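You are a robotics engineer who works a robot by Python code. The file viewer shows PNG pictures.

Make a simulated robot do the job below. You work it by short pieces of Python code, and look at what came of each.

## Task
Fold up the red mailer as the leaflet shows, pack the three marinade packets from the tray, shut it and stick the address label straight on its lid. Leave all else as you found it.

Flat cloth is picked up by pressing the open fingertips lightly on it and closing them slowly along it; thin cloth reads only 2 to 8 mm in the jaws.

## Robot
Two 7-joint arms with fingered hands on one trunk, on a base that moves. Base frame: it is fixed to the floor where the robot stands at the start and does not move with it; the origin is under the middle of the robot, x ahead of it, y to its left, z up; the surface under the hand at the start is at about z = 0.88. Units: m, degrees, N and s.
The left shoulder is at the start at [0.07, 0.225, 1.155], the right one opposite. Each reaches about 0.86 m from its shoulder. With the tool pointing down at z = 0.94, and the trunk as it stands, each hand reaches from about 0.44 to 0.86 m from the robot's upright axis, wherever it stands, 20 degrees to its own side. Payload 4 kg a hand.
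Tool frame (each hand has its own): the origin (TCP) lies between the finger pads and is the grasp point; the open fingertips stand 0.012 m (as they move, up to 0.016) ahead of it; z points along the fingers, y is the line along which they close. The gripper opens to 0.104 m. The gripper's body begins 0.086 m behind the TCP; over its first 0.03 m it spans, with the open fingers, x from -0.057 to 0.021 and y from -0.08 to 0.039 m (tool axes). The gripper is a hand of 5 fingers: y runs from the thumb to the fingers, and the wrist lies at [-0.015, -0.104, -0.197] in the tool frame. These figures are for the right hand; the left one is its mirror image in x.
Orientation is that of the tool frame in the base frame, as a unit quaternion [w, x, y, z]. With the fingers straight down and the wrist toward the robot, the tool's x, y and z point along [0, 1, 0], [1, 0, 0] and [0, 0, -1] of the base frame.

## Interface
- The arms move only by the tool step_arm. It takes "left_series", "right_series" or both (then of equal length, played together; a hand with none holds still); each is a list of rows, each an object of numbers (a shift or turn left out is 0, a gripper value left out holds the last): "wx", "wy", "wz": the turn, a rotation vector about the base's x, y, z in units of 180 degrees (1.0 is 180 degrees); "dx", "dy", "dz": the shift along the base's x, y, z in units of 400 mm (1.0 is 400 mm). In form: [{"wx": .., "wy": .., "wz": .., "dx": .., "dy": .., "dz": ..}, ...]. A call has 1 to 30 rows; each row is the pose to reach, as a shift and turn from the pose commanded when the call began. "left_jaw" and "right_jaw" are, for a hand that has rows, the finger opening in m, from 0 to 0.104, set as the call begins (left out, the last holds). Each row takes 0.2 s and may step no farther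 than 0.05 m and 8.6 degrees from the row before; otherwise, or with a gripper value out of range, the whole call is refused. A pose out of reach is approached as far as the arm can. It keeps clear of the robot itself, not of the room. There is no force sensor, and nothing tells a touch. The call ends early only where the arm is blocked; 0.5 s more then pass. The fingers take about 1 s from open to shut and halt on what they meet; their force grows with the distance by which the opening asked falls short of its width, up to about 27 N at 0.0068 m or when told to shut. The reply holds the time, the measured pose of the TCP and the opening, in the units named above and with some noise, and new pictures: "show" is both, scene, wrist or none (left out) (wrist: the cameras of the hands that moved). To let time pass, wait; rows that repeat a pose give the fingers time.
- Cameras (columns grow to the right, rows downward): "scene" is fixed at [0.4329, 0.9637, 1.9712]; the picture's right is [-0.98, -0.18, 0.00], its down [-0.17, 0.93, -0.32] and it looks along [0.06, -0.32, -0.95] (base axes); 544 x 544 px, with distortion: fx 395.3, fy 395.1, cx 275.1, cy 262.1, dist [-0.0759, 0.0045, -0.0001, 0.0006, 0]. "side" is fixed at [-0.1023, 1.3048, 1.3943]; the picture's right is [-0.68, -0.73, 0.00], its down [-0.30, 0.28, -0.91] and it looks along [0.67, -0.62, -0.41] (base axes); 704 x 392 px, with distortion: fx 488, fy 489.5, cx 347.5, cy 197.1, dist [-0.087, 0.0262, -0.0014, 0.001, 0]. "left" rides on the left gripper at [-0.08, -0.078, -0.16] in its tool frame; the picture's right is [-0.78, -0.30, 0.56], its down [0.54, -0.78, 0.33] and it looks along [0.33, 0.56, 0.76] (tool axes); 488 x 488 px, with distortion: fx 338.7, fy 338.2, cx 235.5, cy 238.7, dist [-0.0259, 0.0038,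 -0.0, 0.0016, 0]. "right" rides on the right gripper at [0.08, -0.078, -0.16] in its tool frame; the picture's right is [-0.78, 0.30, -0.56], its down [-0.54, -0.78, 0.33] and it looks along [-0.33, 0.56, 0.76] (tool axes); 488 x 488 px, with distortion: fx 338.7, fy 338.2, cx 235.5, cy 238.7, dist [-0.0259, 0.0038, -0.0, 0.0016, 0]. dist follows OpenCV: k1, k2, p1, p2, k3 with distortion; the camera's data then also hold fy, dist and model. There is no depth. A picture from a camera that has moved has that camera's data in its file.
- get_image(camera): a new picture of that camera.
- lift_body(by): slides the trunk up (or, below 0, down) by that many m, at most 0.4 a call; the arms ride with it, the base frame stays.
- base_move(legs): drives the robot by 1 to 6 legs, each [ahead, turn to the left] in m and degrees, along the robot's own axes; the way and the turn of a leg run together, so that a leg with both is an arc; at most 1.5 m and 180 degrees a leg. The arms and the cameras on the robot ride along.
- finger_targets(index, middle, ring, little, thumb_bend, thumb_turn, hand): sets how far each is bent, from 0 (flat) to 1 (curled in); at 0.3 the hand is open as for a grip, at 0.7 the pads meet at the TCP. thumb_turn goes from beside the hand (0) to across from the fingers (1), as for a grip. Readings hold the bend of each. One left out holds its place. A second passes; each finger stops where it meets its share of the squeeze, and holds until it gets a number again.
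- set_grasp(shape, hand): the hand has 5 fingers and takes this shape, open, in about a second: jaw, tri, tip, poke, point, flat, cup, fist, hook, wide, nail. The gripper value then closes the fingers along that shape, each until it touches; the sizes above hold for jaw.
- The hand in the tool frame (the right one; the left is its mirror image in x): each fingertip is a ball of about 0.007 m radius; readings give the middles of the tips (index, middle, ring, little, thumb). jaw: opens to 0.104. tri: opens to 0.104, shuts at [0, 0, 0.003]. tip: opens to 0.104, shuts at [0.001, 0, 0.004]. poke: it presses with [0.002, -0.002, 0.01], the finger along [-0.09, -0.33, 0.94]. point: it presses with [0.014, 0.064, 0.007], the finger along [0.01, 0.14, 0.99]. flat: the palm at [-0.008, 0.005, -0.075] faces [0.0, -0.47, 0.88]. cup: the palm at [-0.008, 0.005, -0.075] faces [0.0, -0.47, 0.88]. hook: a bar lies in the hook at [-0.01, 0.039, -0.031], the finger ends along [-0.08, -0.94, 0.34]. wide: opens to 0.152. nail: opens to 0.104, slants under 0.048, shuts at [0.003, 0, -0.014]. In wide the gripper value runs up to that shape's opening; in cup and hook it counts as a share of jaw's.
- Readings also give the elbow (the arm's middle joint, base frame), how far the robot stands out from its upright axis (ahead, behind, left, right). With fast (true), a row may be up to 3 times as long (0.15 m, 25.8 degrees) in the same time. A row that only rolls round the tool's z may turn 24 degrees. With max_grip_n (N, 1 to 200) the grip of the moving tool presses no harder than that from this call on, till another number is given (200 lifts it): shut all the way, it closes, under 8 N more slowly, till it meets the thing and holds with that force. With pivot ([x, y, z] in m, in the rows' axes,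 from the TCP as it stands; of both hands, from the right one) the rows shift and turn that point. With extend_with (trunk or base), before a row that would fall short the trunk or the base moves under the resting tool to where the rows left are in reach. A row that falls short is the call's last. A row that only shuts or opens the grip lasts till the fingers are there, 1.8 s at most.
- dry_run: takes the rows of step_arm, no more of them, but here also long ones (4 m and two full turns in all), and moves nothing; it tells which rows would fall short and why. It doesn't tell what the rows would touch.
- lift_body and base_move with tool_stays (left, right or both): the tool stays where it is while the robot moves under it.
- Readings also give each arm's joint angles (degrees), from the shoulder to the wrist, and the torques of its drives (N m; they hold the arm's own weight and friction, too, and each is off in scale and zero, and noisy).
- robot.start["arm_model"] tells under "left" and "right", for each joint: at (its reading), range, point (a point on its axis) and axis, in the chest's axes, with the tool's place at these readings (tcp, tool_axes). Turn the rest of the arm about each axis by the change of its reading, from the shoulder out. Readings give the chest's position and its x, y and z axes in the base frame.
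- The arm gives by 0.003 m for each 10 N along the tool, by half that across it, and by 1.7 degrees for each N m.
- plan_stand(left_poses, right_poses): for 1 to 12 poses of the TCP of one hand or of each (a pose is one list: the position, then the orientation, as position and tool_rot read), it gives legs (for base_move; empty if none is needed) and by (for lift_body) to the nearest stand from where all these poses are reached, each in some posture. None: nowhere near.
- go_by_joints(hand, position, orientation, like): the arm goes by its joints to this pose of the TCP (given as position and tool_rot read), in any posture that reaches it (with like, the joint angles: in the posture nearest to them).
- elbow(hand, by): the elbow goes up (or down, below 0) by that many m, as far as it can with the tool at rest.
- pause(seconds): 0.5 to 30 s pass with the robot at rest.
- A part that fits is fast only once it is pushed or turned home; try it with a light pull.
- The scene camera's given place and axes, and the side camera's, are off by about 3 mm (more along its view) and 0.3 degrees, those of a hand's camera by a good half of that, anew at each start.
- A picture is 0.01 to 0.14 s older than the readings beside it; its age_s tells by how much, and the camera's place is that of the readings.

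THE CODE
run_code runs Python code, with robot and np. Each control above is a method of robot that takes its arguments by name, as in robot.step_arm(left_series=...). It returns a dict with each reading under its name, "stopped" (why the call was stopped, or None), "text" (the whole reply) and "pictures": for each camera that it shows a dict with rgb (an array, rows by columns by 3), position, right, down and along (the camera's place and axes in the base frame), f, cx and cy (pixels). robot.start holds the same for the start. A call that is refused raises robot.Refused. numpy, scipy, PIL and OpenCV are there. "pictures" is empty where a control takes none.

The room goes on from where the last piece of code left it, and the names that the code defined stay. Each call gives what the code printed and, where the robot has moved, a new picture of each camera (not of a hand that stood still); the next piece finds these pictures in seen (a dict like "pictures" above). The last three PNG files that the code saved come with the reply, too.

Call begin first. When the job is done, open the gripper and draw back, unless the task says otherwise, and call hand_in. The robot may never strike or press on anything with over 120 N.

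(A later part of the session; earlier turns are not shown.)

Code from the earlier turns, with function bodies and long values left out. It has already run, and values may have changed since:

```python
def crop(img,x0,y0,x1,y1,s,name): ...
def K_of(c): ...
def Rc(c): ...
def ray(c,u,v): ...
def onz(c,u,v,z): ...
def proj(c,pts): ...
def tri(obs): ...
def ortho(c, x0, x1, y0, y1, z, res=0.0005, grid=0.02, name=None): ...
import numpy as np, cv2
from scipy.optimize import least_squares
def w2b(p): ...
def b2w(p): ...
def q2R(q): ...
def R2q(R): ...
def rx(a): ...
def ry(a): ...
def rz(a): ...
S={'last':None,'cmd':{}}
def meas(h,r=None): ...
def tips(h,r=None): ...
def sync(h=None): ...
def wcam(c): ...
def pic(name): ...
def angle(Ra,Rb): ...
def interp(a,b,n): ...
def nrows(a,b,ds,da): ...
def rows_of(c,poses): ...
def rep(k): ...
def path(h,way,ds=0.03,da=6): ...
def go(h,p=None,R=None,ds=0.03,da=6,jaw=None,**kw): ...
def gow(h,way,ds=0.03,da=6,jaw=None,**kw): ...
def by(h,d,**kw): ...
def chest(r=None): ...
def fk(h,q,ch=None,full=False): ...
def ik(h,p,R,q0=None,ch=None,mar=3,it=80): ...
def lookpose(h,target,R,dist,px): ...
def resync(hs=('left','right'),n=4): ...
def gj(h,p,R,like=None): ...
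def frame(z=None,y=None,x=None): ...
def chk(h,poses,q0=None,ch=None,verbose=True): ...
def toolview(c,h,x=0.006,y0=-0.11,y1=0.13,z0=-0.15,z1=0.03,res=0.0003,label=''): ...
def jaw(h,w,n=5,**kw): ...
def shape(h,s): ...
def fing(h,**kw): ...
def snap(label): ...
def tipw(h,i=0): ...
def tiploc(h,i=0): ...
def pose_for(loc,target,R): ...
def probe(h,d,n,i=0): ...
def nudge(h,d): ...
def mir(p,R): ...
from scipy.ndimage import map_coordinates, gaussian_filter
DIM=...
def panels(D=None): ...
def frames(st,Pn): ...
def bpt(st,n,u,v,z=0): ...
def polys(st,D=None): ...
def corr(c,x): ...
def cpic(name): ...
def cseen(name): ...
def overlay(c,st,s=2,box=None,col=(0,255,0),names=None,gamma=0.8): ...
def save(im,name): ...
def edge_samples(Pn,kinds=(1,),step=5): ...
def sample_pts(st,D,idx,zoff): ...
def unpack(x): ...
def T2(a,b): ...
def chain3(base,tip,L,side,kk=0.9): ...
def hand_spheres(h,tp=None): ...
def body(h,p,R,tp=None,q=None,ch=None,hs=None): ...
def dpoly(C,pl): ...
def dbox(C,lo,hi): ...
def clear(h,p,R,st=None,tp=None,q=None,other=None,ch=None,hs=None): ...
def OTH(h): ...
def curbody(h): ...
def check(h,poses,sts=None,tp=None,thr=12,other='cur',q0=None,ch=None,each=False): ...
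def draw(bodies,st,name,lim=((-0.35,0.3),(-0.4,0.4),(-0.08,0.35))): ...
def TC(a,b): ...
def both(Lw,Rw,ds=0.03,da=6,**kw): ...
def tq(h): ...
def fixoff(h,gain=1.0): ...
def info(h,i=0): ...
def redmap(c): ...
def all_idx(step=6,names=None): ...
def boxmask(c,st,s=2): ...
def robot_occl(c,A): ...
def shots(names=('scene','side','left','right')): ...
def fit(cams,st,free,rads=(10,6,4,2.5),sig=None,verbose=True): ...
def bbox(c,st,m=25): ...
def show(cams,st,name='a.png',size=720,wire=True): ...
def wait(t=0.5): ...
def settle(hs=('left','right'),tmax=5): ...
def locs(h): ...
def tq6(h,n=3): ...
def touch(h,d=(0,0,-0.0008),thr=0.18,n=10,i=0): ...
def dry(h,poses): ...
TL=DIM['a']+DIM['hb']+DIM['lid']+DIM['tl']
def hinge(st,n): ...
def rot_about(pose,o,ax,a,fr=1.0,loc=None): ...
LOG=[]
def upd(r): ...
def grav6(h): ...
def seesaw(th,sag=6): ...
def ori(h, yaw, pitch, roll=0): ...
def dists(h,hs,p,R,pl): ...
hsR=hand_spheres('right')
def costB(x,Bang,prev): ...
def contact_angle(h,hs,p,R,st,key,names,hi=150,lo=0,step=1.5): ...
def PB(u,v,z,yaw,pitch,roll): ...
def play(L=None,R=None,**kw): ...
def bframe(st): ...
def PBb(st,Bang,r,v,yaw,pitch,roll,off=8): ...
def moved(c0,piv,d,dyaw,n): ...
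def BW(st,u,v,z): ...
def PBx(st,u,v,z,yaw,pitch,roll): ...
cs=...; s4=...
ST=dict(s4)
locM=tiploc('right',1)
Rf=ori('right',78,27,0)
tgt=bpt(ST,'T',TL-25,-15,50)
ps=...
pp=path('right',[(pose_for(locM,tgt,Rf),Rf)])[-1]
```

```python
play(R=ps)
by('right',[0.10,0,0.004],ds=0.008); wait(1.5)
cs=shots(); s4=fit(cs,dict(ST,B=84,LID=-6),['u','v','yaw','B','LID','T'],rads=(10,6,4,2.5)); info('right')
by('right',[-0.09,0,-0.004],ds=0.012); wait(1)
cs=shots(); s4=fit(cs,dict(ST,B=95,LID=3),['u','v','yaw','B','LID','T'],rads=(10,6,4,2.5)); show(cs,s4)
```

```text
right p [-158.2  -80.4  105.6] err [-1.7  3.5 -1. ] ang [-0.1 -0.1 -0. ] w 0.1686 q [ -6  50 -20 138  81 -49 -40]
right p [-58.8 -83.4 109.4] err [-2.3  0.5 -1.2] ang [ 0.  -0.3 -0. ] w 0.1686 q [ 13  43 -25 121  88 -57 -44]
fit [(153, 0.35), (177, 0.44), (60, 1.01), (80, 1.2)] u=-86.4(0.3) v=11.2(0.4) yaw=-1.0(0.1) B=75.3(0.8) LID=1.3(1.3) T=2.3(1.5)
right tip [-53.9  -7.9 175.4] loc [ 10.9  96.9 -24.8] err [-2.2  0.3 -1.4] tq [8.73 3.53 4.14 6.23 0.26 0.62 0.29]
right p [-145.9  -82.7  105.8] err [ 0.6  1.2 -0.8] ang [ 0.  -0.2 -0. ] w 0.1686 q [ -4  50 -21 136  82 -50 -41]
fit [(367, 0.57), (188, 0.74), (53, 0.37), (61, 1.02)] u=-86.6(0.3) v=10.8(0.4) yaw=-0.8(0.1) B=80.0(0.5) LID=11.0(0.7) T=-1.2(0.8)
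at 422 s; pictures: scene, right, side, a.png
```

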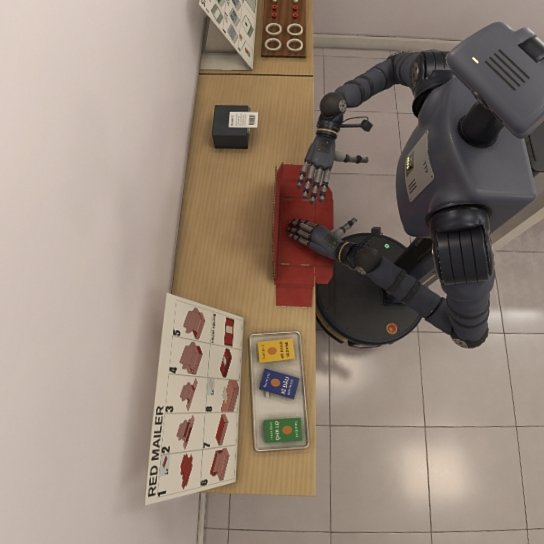

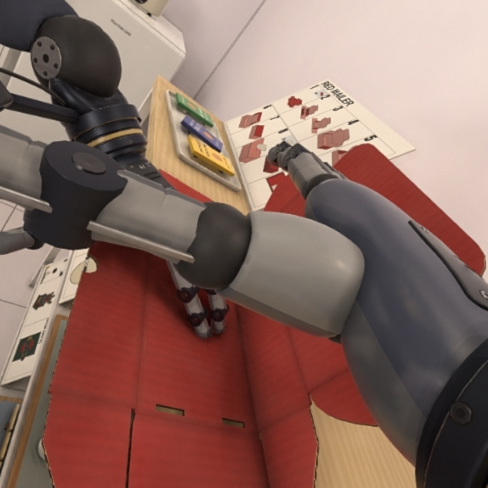

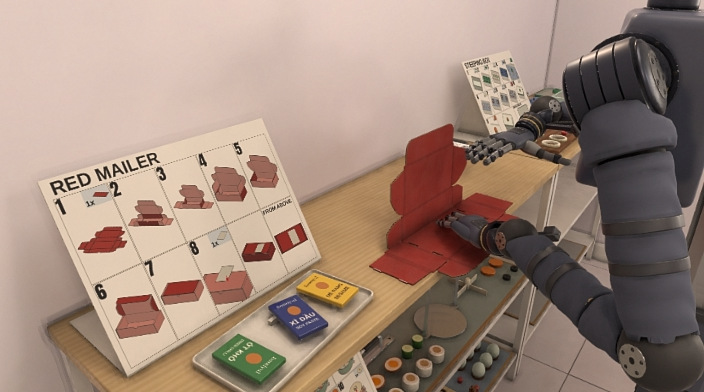

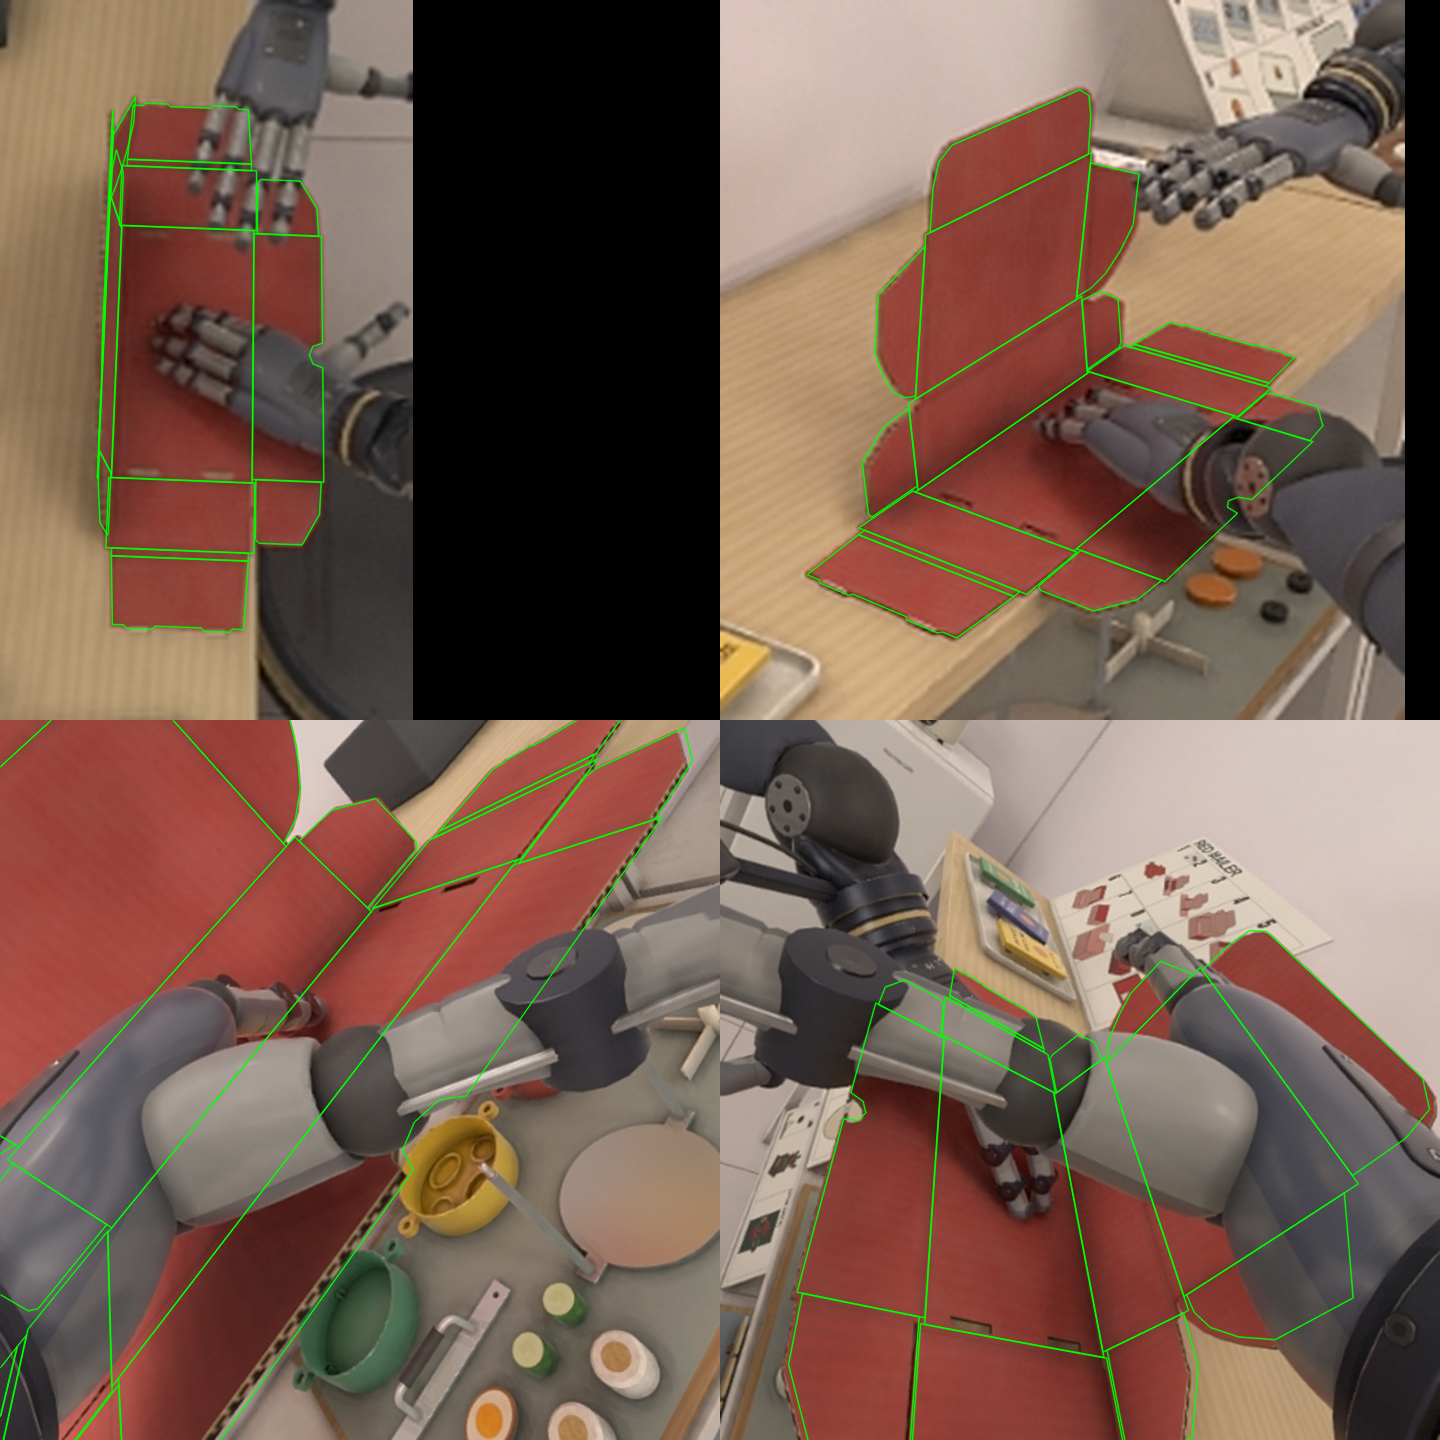

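```python
ST=fit(cs,dict(s4,B=82,LID=7,T=0),['u','v','yaw','B','LID'],rads=(4,2.5),sig={'LID':1})
def gfeat(h,r):
    P_,R_,pts,axs=fk(h,r[h+'_joint angles'],chest(r),True); w=pts[5]; g=np.array([0,0,-9.81]); X=[]
    for j,i in enumerate((4,5,6)):
        row=[np.dot(np.cross(R_[:,k],g),axs[i]) for k in range(3)]+[np.dot(np.cross(w-pts[i],g),axs[i])]+[1.0*(j==k) for k in range(3)]
        X.append(row)
    return np.array(X)
GP={}
def fitgrav(h,rs):
    X=np.vstack([gfeat(h,r) for r in rs]); y=np.concatenate([np.array(r[h+'_joint torques'])[4:] for r in rs])
    o=least_squares(lambda x:np.r_[X@x-y,0.05*x[3]],np.zeros(7),loss='cauchy',f_scale=0.08); GP[h]=o.x
    e=(X@o.x-y).reshape(-1,3); print(h,len(rs),o.x.round(3),np.median(abs(e),0))
fitgrav('right',LOG)
def force(h,pt=None,r=None,i=0):
    r=r or S['last']; P_,R_,pts,axs=fk(h,r[h+'_joint angles'],chest(r),True)
    pt=P_+R_@np.array(r[h+'_fingertips'][i]) if pt is None else pt
    d=np.array(r[h+'_joint torques'])[4:]-gfeat(h,r)@GP[h]; J=np.cross(axs[4:],pt-pts[4:])
    return np.linalg.solve(J.T@J+1e-4*np.eye(3),J.T@d),d
for r in LOG:
    if 345<r['time_s']<381:
        F,d=force('right',r=r); print(round(r['time_s']),(tips('right',r)[0]*1000).round(0),F.round(1),d.round(2))
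```

```text
fit [(353, 0.53), (189, 0.77), (49, 0.43), (63, 1.05)] u=-86.7(0.3) v=10.7(0.4) yaw=-0.9(0.1) B=80.4(0.5) LID=10.3(0.6)
right 96 [-0.004 -0.082 -0.097  0.025 -0.346 -0.24   0.206] [0.0317 0.0289 0.0276]
345 [ -10. -214.   89.] [ 0.1 -0.  -0. ] [-0.   -0.    0.07]
346 [ -11. -214.   89.] [ 0.  -0.  -0.1] [-0.02 -0.   -0.01]
346 [ -10. -214.   89.] [-0.2  0.  -0. ] [-0.   -0.04 -0.01]
347 [ -10. -214.   89.] [-0.1  0.1  0. ] [ 0.02 -0.02 -0.  ]
347 [ -11. -214.   89.] [-0.1  0.  -0. ] [ 0.01 -0.04  0.02]
352 [ 43. -26.  39.] [ 0.3  0.  -0. ] [-0.02  0.06  0.03]
356 [-23. -23.  62.] [-1.8 -0.9 -1.8] [-0.33 -0.62 -0.21]
359 [-54. -21.  50.] [-3.  -1.3 -2.7] [-0.41 -1.07 -0.22]
363 [-56. -22.  49.] [-1.9 -1.  -2.1] [-0.36 -0.73 -0.16]
367 [-56. -22.  49.] [-2.1 -1.  -1.9] [-0.31 -0.73 -0.19]
371 [-56. -23.  49.] [-2.  -0.8 -1.6] [-0.24 -0.66 -0.19]
375 [-56. -23.  49.] [-1.8 -0.8 -1.6] [-0.25 -0.63 -0.14]
378 [  7. -23.  56.] [ 0.5 -0.  -0.3] [-0.11  0.08  0.07]
379 [  7. -23.  56.] [0.  0.1 0.1] [0.03 0.   0.06]
at 422 s; pictures: none, as the robot has not moved
```

```python
go('left',S['cmd']['left'][0]+[0,0,0.03],ds=0.008,quiet=True)
go('left',S['cmd']['left'][0]+[-0.02,0.05,0.03],ds=0.02,quiet=True)
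upd(robot.base_move(legs=[[-0.15,0]])); wait(1); resync(n=1); print(chest()[0])
shape('left','tri'); jaw('left',0.09); settle(('left',)); print(locs('left'))
cs=shots(); ST=fit(cs,ST,['u','v','yaw','B','LID'],rads=(4,2.5))
RH3=rz(ST['yaw'])@ori('left',-90,0); pH3=BW(ST,-3,25,12)
ps=path('left',[([-0.2,0.1,0.12],ori('left',-70,10)),(pH3+[-0.01,0,0.08],RH3),(pH3+[0,0,0.008],RH3)])
check('left',ps,ST,thr=20); dry('left',ps)
print(contact_angle('left',hand_spheres('left'),pH3,RH3,ST,'F',('F','FL'),hi=60,lo=160,step=-2))
```

```text
left [-0.302   0.0741  0.0222] sd [0. 0. 0.]
right [-0.2962 -0.0826  0.1052] sd [0. 0. 0.]
[-0.6119 -0.0043  0.3925]
[[-9.0, 52.4, 4.2], [9.4, 52.0, 4.2], [24.4, -7.1, -55.5], [37.6, -8.4, -62.0], [-0.1, -52.2, 3.0]]
fit [(437, 0.39), (238, 0.79), (134, 0.99), (19, 0.57)] u=-87.3(0.3) v=11.9(0.4) yaw=-0.9(0.1) B=82.4(0.4) LID=8.2(0.6)
left ik 0.0025 q [ 45  23 -51  83  75 -74 -51] {'table': (8.8, 'iT', 14), 'base': (5.7, 'iT', 14), 'LID': (9.9, 'palm', 14), 'T': (12.4, 'wr', 14), 'DL': (15.6, 'wr', 14)}
dry: every row is in reach
left fingertips at the last pose, as now bent (base frame): [[0.435, 0.454, 0.896], [0.452, 0.456, 0.896], [0.461, 0.517, 0.956], [0.473, 0.519, 0.962], [0.43, 0.558, 0.897]]
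(np.int64(130), 'F', 'i2', {'F': -1, 'FL': 29})
at 431 s; pictures: scene, right, left, side
```

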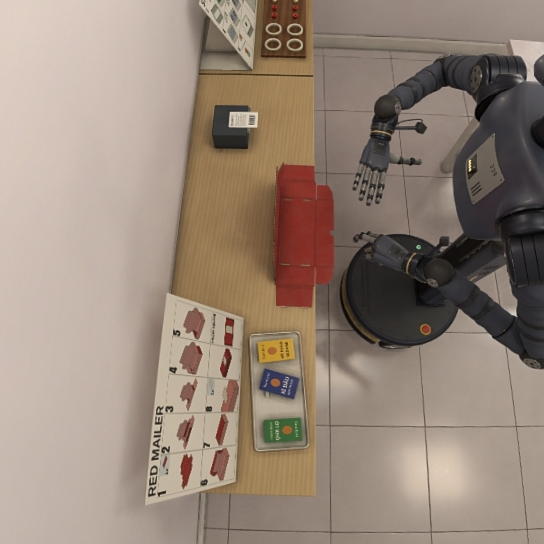

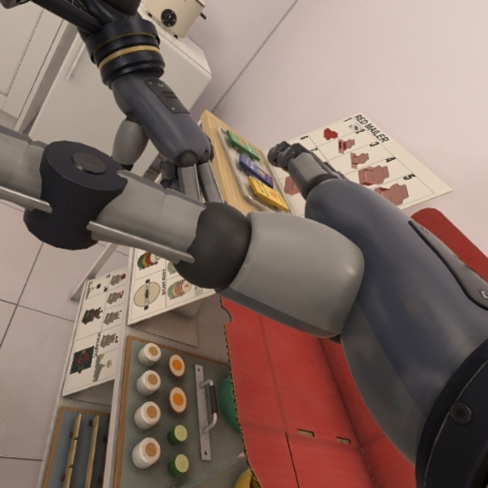

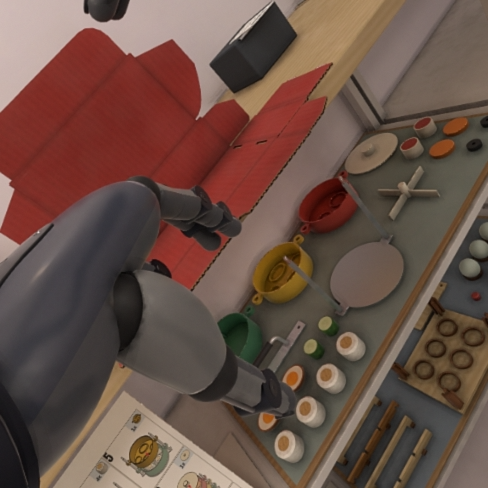

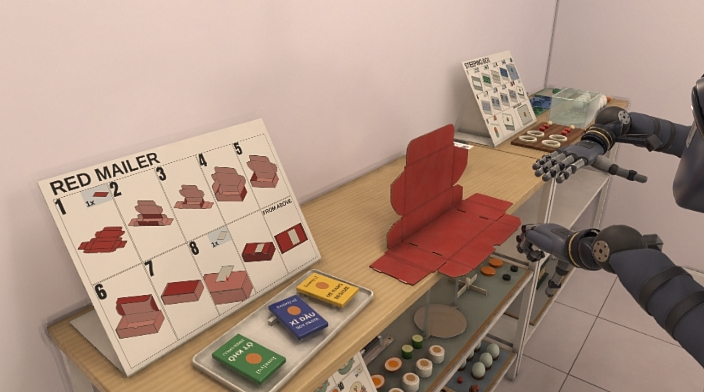

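```python
def PF(st,a,r,v,yaw,pitch,roll=0,off=8):
    a=np.radians(a); Rb,tb=bframe(st)
    t=np.array([-DIM['a']-r*np.cos(a)-off*np.sin(a),v,2.3+r*np.sin(a)-off*np.cos(a)])/1000
    R_=Rb@ori('right',yaw,pitch,roll); return pose_for(locM,Rb@t+tb,R_),R_
pH3=BW(ST,-4,5,12)
ps=path('left',[([-0.22,0.11,0.11],ori('left',-70,10)),(pH3+[-0.01,0,0.07],RH3),(pH3+[0,0,0.006],RH3)])
check('left',ps,ST,thr=20); play(L=ps)
touch('left',d=(0,0,-0.0015),thr=1.2,n=9,i=0); print((tips('left')*1000).round(0).tolist())
p0,R0=PF(ST,-18,46,-28,25,25)
psr=path('right',[(p0+[-0.06,-0.04,0.05],R0),(p0+[-0.04,-0.01,0],R0),(p0,R0)]); check('right',psr,ST,thr=20); dry('right',psr)
arc=[PF(ST,a,46,-28,25,25-max(0,a-60)*0.2) for a in range(-15,131,5)]
check('right',arc,[dict(ST,F=max(0,a)) for a in range(-15,131,5)],thr=20)
```

```text
left ik 0.0038 q [ 46  21 -53  82  75 -73 -49] {'table': (6.8, 'iT', 15), 'base': (3.7, 'iT', 15), 'LID': (11.0, 'palm', 15), 'T': (7.5, 'wr', 15), 'DL': (19.5, 'wr', 15)}
left p [-90.8  15.9  17.2] err [ 0.5 -1.1 -0.8] ang [0.  0.1 0.2] w 0.0908 q [ 45  20 -51  82  73 -74 -49]
left steps 9 t0 0.37 t -0.26
left tip [-100.2  -35.9   11.1] loc [-9.  52.4  4.2] err [ 0.5 -0.5  9.9] tq [11.69  2.   -1.04  0.81 -1.16 -0.26 -0.16]
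[[-100.0, -36.0, 11.0], [-83.0, -35.0, 12.0], [-67.0, 24.0, 70.0], [-54.0, 26.0, 77.0], [-90.0, 70.0, 11.0]]
right ik 0.0 q [-36  -3 -18 115  10 -22 -25] {'F': (-1.1, 'm2', 13)}
dry: every row is in reach
right fingertips at the last pose, as now bent (base frame): [[0.328, 0.455, 0.861], [0.349, 0.443, 0.861], [0.353, 0.419, 0.861], [0.343, 0.387, 0.862], [0.145, 0.453, 0.86]]
right ik 0.0002 q [-20 -13 -17 127  -3 -65 -19] {'F': (-7.7, 'm3', 2), 'other': (5.2, 'rT/i2', 29)}
at 441 s; pictures: scene, left, side
```

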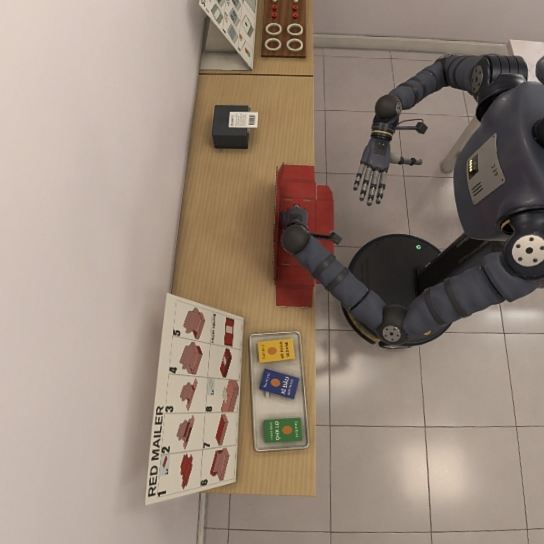

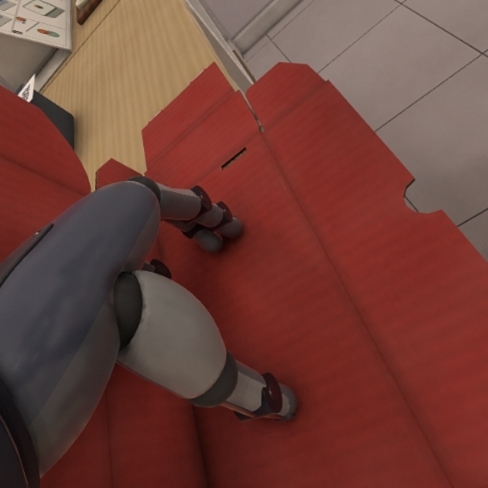

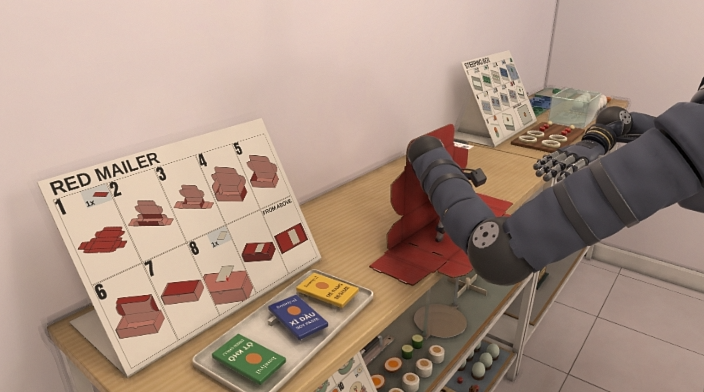

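```python
p0,R0=PF(ST,-25,48,-28,25,25)
play(R=path('right',[(p0+[-0.06,-0.04,0.05],R0),(p0+[-0.04,-0.01,0],R0),(p0,R0)]))
arc=lambda a0,a1,s:[PF(ST,a,46,-28,25,25-max(0,a-60)*0.2) for a in np.arange(a0,a1+s*0.01,s)]
play(R=arc(-20,60,5)); print(force('right',i=1))
cs=shots(); s4=fit(cs,dict(ST,F=55),['u','v','yaw','F'],rads=(8,6,4,2.5))
if abs(s4['yaw']-ST['yaw'])<4 and abs(s4['u']-ST['u'])<5 and s4['F']>35:
    play(R=arc(65,122,4.75)); print(force('right',i=1))
    cs=shots(); s4=fit(cs,dict(s4,F=115),['u','v','yaw','F'],rads=(8,6,4,2.5))
show(cs,s4)
```

```text
right p [-268.6  -38.8  -85.5] err [-0.1  1.1  3.3] ang [0.1 0.1 0.5] w 0.1686 q [-35  -1 -19 115   8 -21 -22]
right p [-260.7  -40.4  -27. ] err [-2.5 -0.3 -1.5] ang [ 0.1  0.6 -0.1] w 0.1686 q [-32   3 -24 126  -4 -33  -6]
(array([ 2.1563, -0.4993,  5.7804]), array([-0.0925,  1.7026, -0.0536]))
fit [(406, 0.54), (133, 0.97), (75, 0.94), (51, 1.77)] u=-85.5(0.2) v=9.3(0.5) yaw=-0.3(0.1) F=51.8(0.8)
right p [-224.2  -44.1    5.1] err [-2.8  1.5  3. ] ang [ 0.3 -0.7  0.5] w 0.1686 q [-12  12 -32 129  -5 -63  11]
(array([ 1.2846, -0.5497,  1.7502]), array([-0.318 ,  0.4834,  0.0309]))
fit [(452, 0.41), (113, 0.97), (83, 2.28), (70, 1.71)] u=-85.2(0.2) v=10.0(0.5) yaw=-0.3(0.1) F=94.5(0.8)
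at 451 s; pictures: scene, right, side, a.png
```

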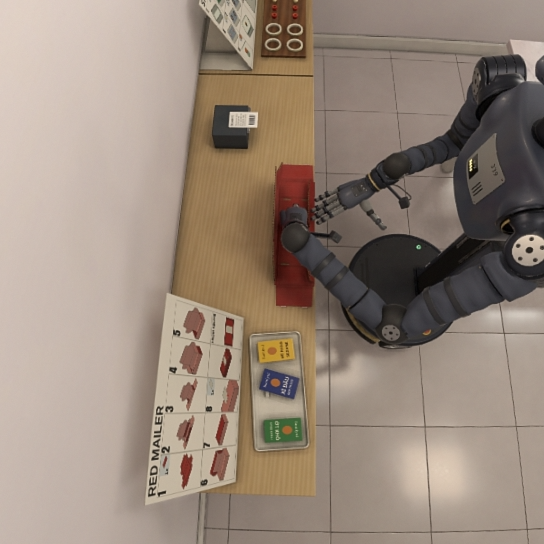

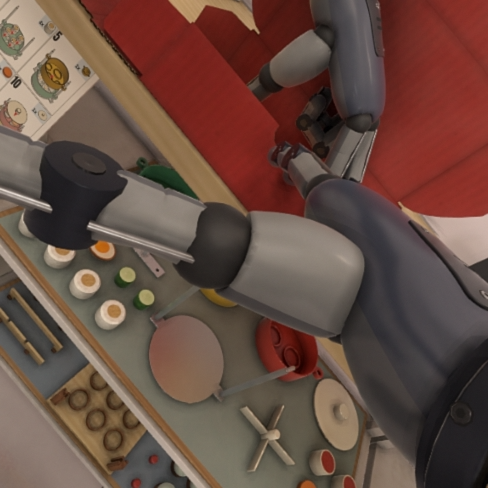

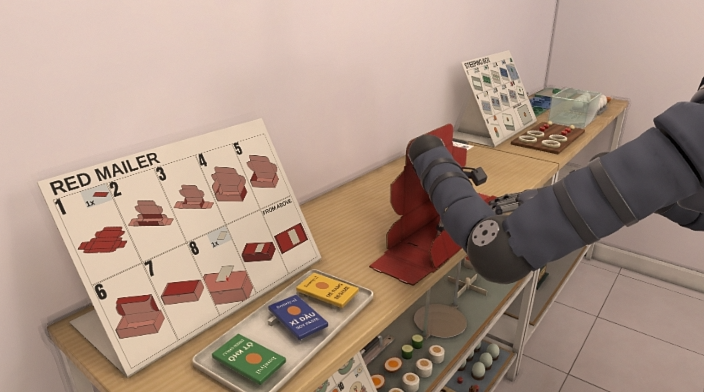

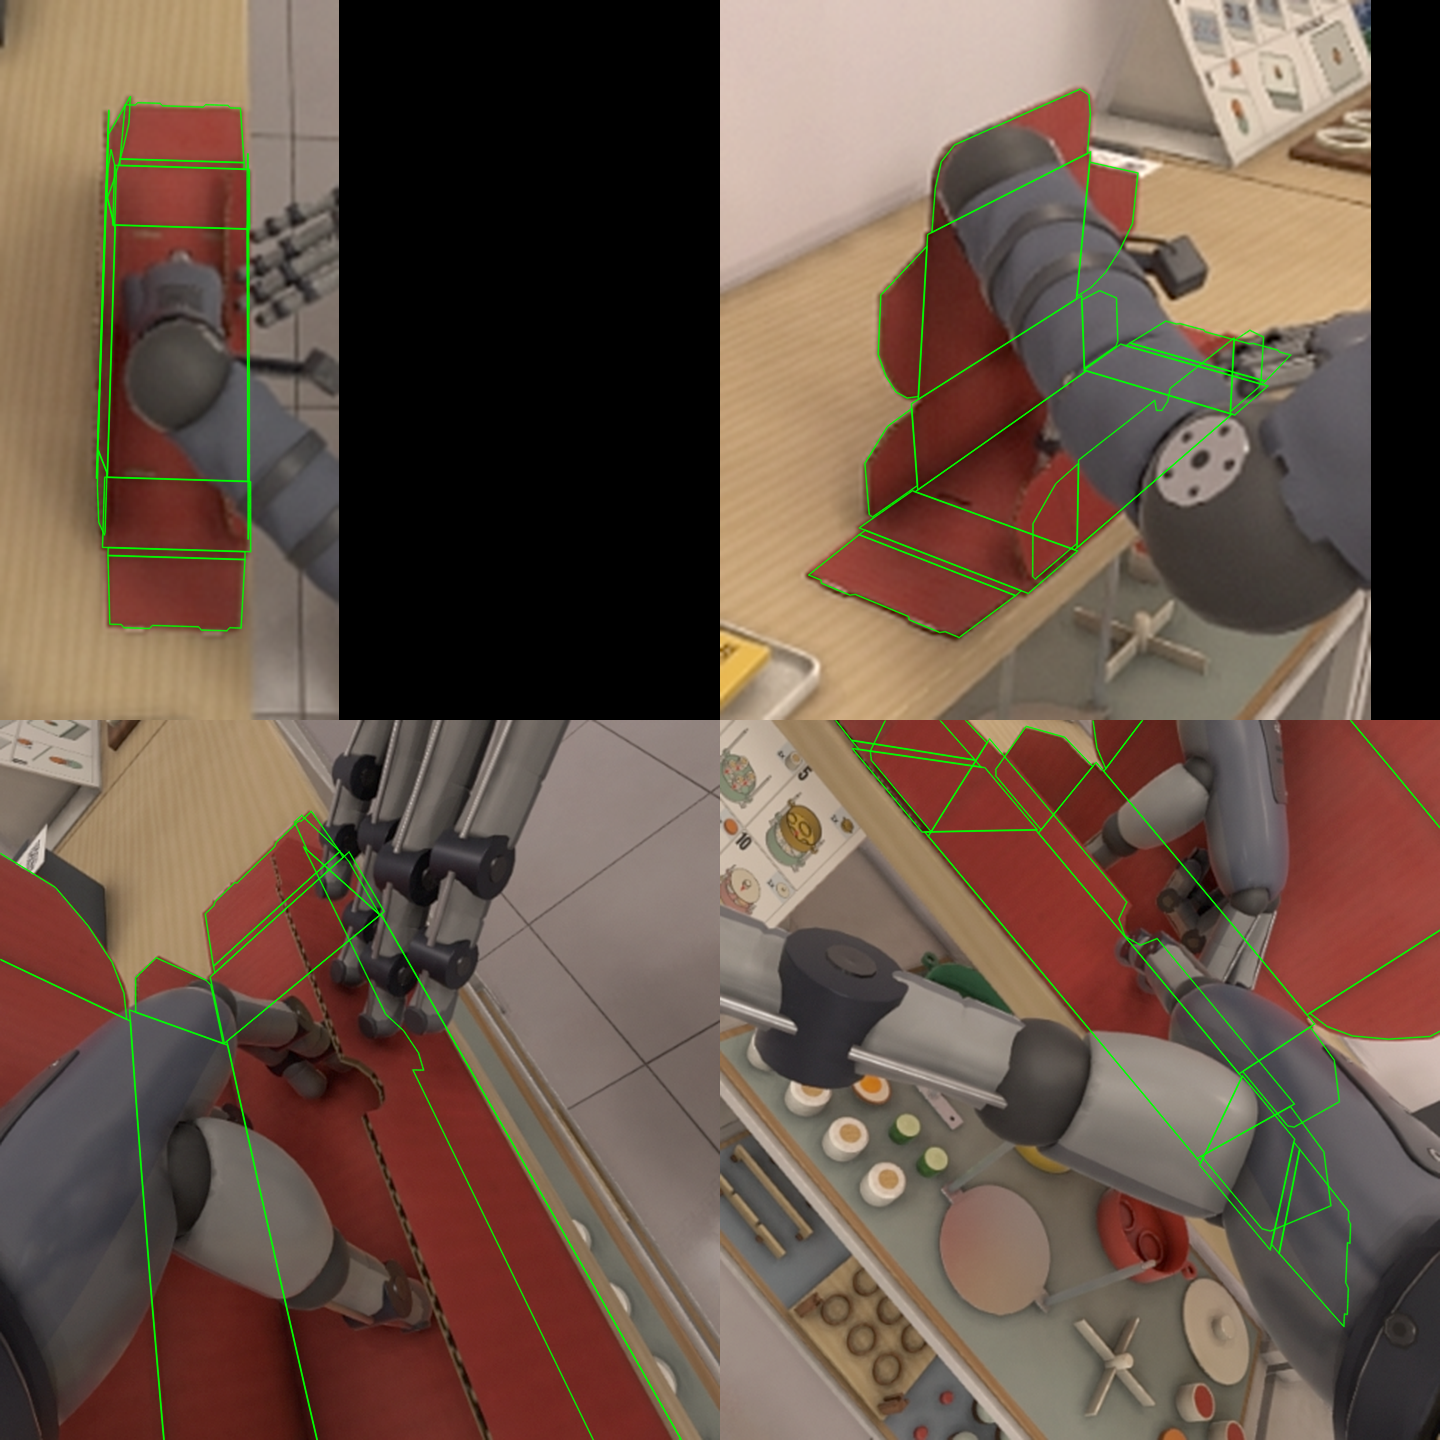

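```python
lib5=r'''
def self_occl(c,A,pl,own):
    o=np.array(c['position']); D=A-o; occ=np.zeros(len(A),bool)
    for n,p in pl.items():
        nn=np.cross(p[1]-p[0],p[-1]-p[0]); nn/=np.linalg.norm(nn); den=D@nn; t=((p[0]-o)@nn)/np.where(abs(den)<1e-9,1e-9,den)
        L=np.linalg.norm(D,axis=1); m=(t>0)&(t*L<L-0.004)&(own!=n)
        if m.any():
            X=o+D[m]*t[m,None]; ii=np.where(m)[0]; occ[ii[dpoly(X,p)<1e-5]]=True
    return occ
def free_idx(names,step=4):
    Pn=panels(); idx=[]
    for n in names:
        poly=np.array(Pn[n][3],float)
        for i,fl in enumerate(Pn[n][4]):
            Ln=np.linalg.norm(poly[i]-poly[(i+1)%len(poly)])
            if fl and Ln>5: k=max(1,int(Ln/step)); idx.append((n,i,(np.arange(k)+0.5)/k))
    return idx
def desc(key):
    Pn=panels(); out=[key]
    for n in Pn:
        m=n
        while m and m!=key: m=Pn[m][0]
        if m==key and n!=key: out.append(n)
    return out
def escore(cams,st,idx):
    A,Bq=sample_pts(st,DIM,idx,0); own=np.concatenate([[n]*len(t) for n,i,t in idx]); pl=polys(st); tot=[]
    for c in cams:
        if 'red' not in c: c['red']=redmap(c)
        rd=c['red']; H,W=rd.shape; q=(A-c['position'])@Rc(c).T; wr=np.median(q[:,2])<0.5
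        uv=proj(c,A); tg=proj(c,A+Bq[:,:3]*0.001)-uv; ln=np.linalg.norm(tg,axis=1); nr=np.c_[tg[:,1],-tg[:,0]]/(ln[:,None]+1e-9)
        ok=(uv[:,0]>4)&(uv[:,0]<W-5)&(uv[:,1]>4)&(uv[:,1]<H-5)&(q[:,2]>0.03)&(np.hypot(q[:,0],q[:,1])<1.2*q[:,2])
        if not ok.any(): tot.append(0); continue
        ok&=~robot_occl(c,A)&~self_occl(c,A,pl,own)
        d=3.0 if wr else 1.6; f=lambda s: map_coordinates(rd,[(uv+nr*s)[ok,1],(uv+nr*s)[ok,0]],order=1)
        a,b,m=f(d),f(-d),f(0); hi=np.maximum(a,b); lo=np.minimum(a,b)
        ridge=np.clip(lo-m,0,0.12)*2; stepv=np.clip(np.minimum(hi-m,0.2),0,1)*np.clip(np.minimum((m-lo)+0.1,0.2),0,1)*5*(lo<0.2)
        s=np.maximum(ridge,stepv*0.7)*(hi>0.28)
        tot.append(float(np.sum(s*np.minimum(1,ln[ok]/(ln[ok].max()+1e-9)+0.3)))*(1 if wr else 0.6) if ok.any() else 0)
    return np.array(tot)
def scan(cams,st,key,lo,hi,step=1.0,names=None,verbose=True):
    cams=list(cams.values()) if isinstance(cams,dict) else cams
    idx=free_idx(names or desc(key)); vs=np.arange(lo,hi+1e-6,step); sc=np.array([escore(cams,dict(st,**{key:v}),idx) for v in vs])
    t=gaussian_filter(sc.sum(1),0.8); b=vs[t.argmax()]
    if verbose: print('scan',key,'%.1f'%b,'peak %.1f med %.1f'%(t.max(),np.median(t)),[(round(float(vs[sc[:,k].argmax()]),1),round(float(sc[:,k].max()),1)) for k in range(sc.shape[1])])
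    return dict(st,**{key:float(b)})
'''
open('lib5.py','w').write(lib5); exec(lib5)
s4=scan(cs,s4,'F',80,135)
wait(10); print(force('right',i=1)); cs=shots(); s4=scan(cs,s4,'F',100,135)
play(R=[PF(ST,a,46,-28,25,25-max(0,a-60)*0.2) for a in np.arange(115,55,-6)],quiet=True); wait(1)
cs=shots(); s4=scan(cs,s4,'F',60,125); show(cs,s4)
```

```text
scan F 117.0 peak 6.1 med 1.9 [(93.0, 2.9), (116.0, 0.6), (117.0, 4.7), (97.0, 1.5)]
(array([ 1.1812, -0.4447,  1.6536]), array([-0.2685,  0.463 ,  0.0809]))
scan F 118.0 peak 5.6 med 1.8 [(113.0, 2.1), (120.0, 0.6), (118.0, 4.2), (125.0, 1.3)]
scan F 90.0 peak 7.6 med 2.3 [(88.0, 2.8), (89.0, 0.8), (90.0, 4.0), (82.0, 4.2)]
at 464 s; pictures: scene, right, side, a.png
```

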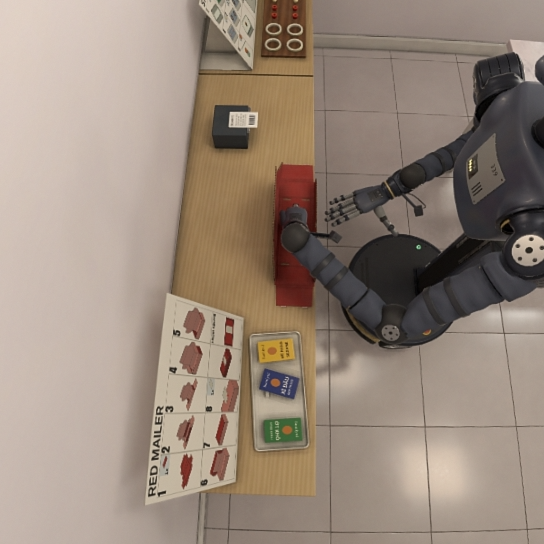

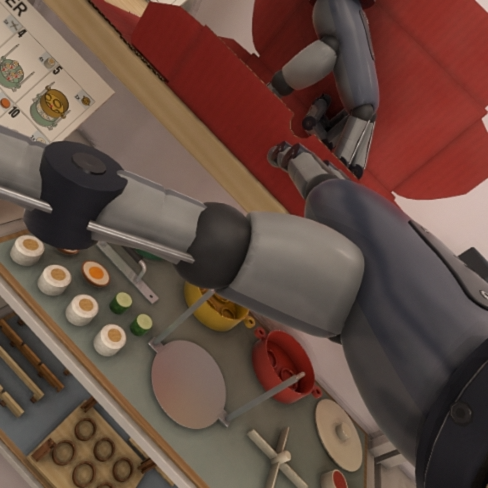

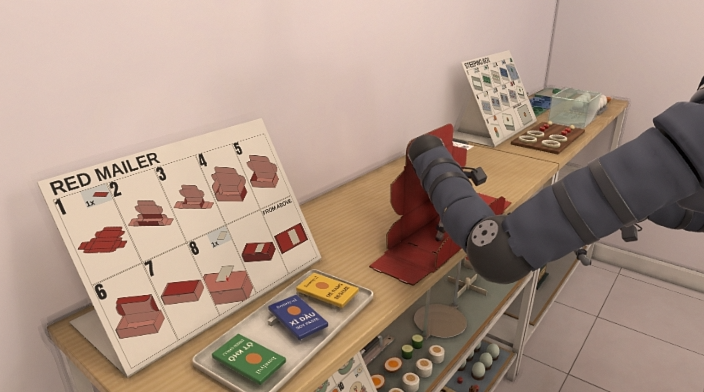

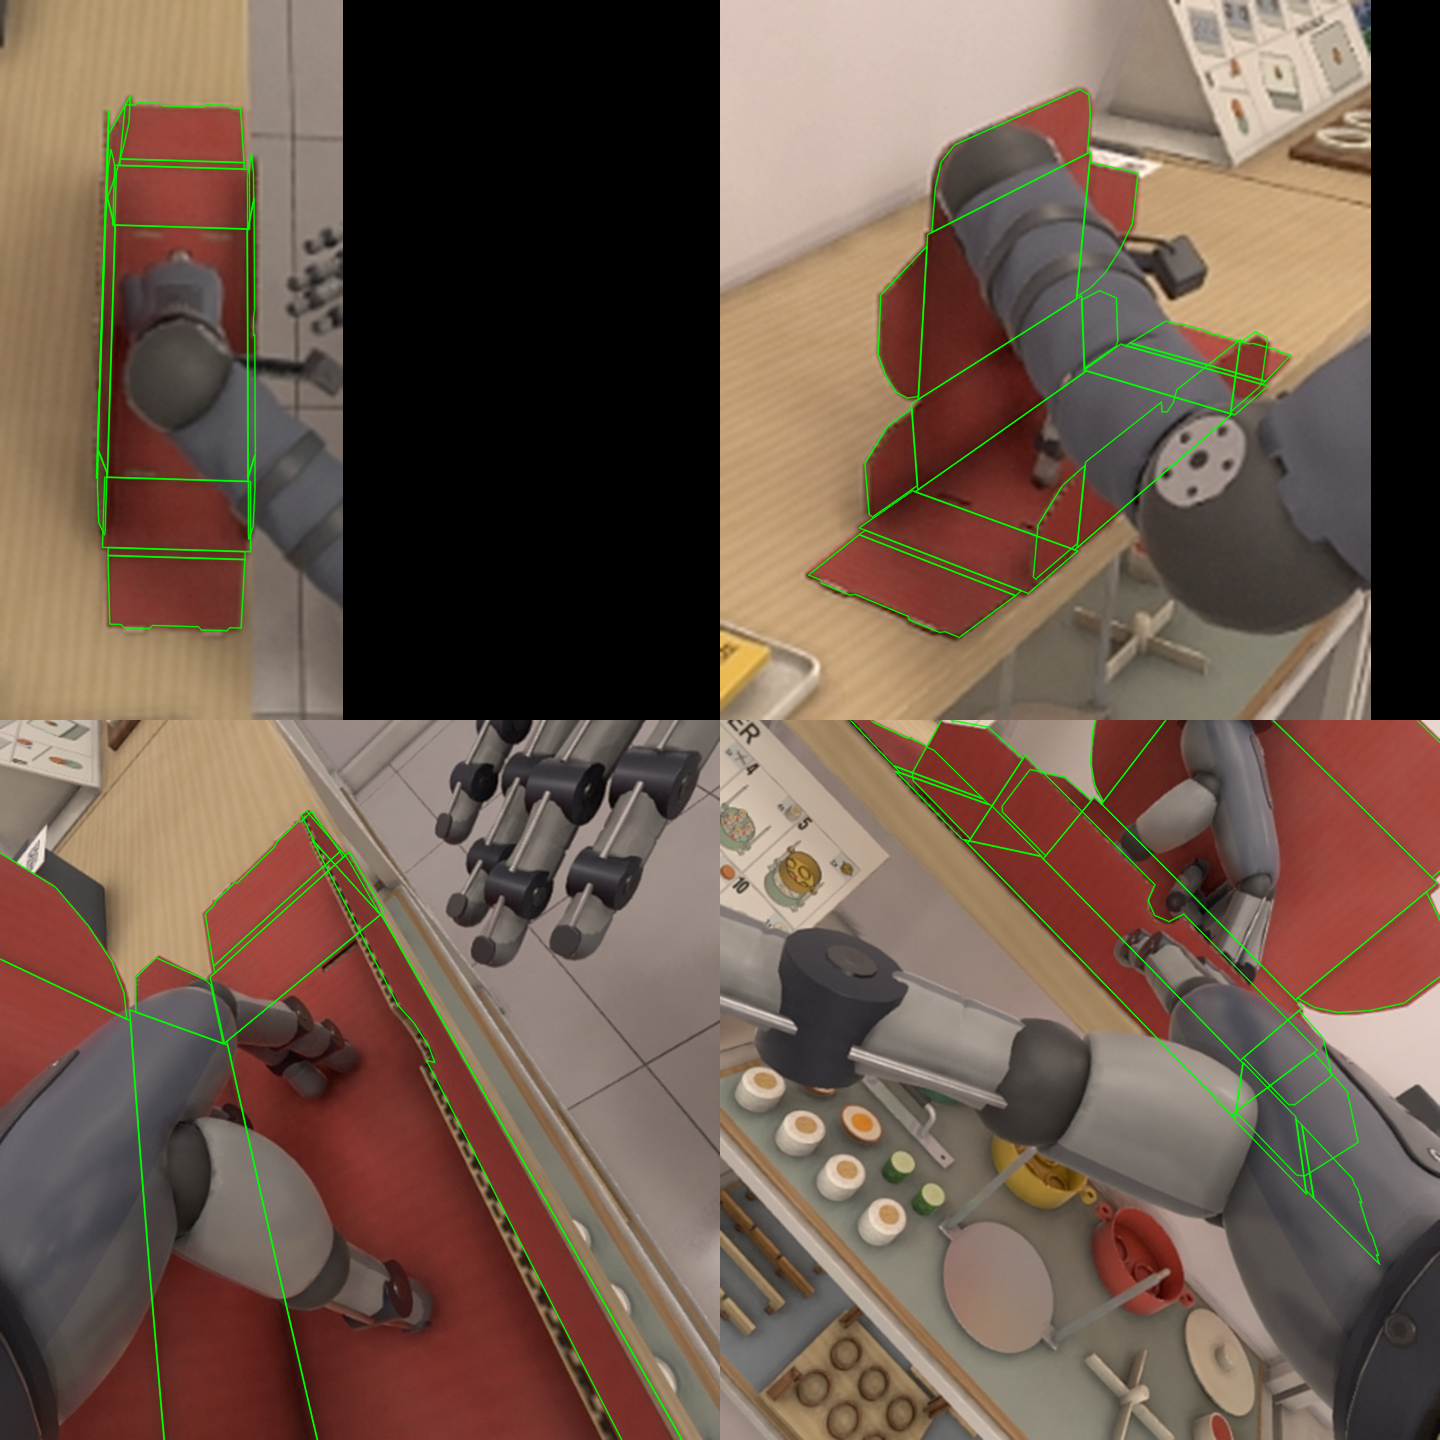

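```python
ST=dict(s4)
play(R=[PF(ST,a,46,-28,25,25-max(0,a-60)*0.2) for a in np.arange(66,127.1,5.08)],quiet=True); print(force('right',i=1))
wait(20); cs=shots(('left','scene')); s4=scan(cs,ST,'F',105,135); print(force('right',i=1))
play(R=[PF(ST,a,46,-28,25,25-max(0,a-60)*0.2) for a in np.arange(120,60,-6)],quiet=True); wait(1)
cs=shots(); s4=scan(cs,s4,'F',80,110)
```

```text
(array([ 0.5342, -0.5729,  0.4028]), array([-0.1826,  0.0843,  0.0512]))
scan F 127.0 peak 3.3 med 0.9 [(127.0, 3.5), (122.0, 1.4)]
(array([ 0.695 , -0.3255,  0.8616]), array([-0.1733,  0.2346,  0.0512]))
scan F 99.0 peak 9.2 med 4.1 [(95.0, 4.2), (99.0, 0.8), (99.0, 4.9), (102.0, 2.0)]
at 490 s; pictures: scene, right, side
```

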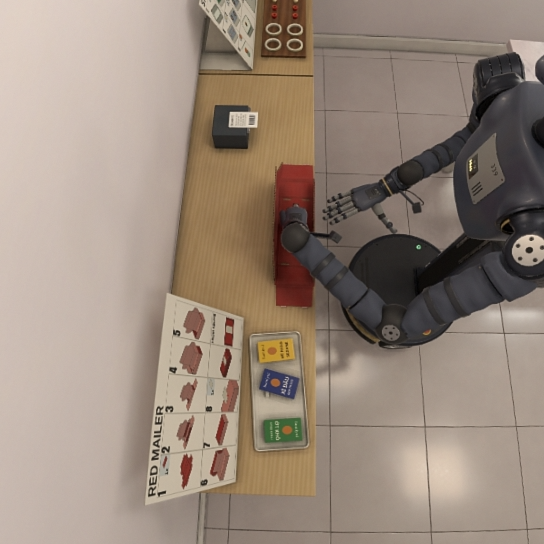

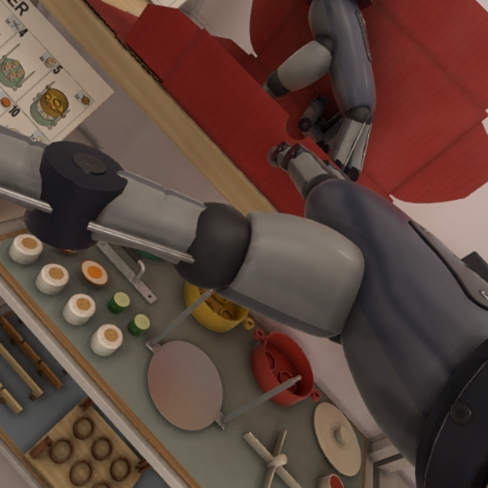

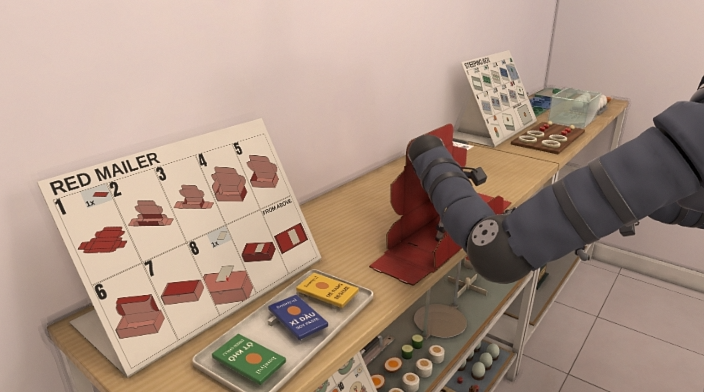

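```python
ST=dict(s4)
go('right',[-0.27,-0.2,0.08],ori('right',50,20))
by('left',[0,0,0.016],ds=0.004); fixoff('left'); print((tips('left')*1000).round(0).tolist())
by('left',[-0.036,0,0],ds=0.004)
cs=shots(); s4=fit(cs,dict(ST,u=ST['u']-5,F=94),['u','v','yaw','B','LID'],rads=(8,6,4,2.5)); s4=scan(cs,s4,'F',75,110); show(cs,s4)
```

```text
right p [-271.1 -199.8   81.2] err [-1.1  0.2  1.2] ang [-0.2  0.1  0.2] w 0.1686 q [-27  86 -14 139  32 -12  25]
left p [-91.7  17.6  21.1] err [-0.5  0.6  0.6] ang [0.  0.1 0.3] w 0.0885 q [ 45  20 -51  82  73 -74 -49]
[[-102.0, -35.0, 18.0], [-84.0, -35.0, 17.0], [-67.0, 25.0, 76.0], [-54.0, 25.0, 83.0], [-91.0, 69.0, 17.0]]
left p [-127.3   16.7   19.1] err [ 0.4 -0.8 -2. ] ang [0.  0.1 0.3] w 0.0884 q [ 41  24 -51  92  71 -74 -44]
fit [(549, 0.72), (104, 0.91), (111, 0.65), (153, 1.0)] u=-90.8(0.2) v=9.9(0.5) yaw=-1.8(0.1) B=86.9(0.3) LID=3.8(0.5)
scan F 92.0 peak 13.1 med 2.8 [(88.0, 3.0), (89.0, 0.9), (92.0, 3.8), (92.0, 8.3)]
at 496 s; pictures: scene, right, left, side, a.png
```

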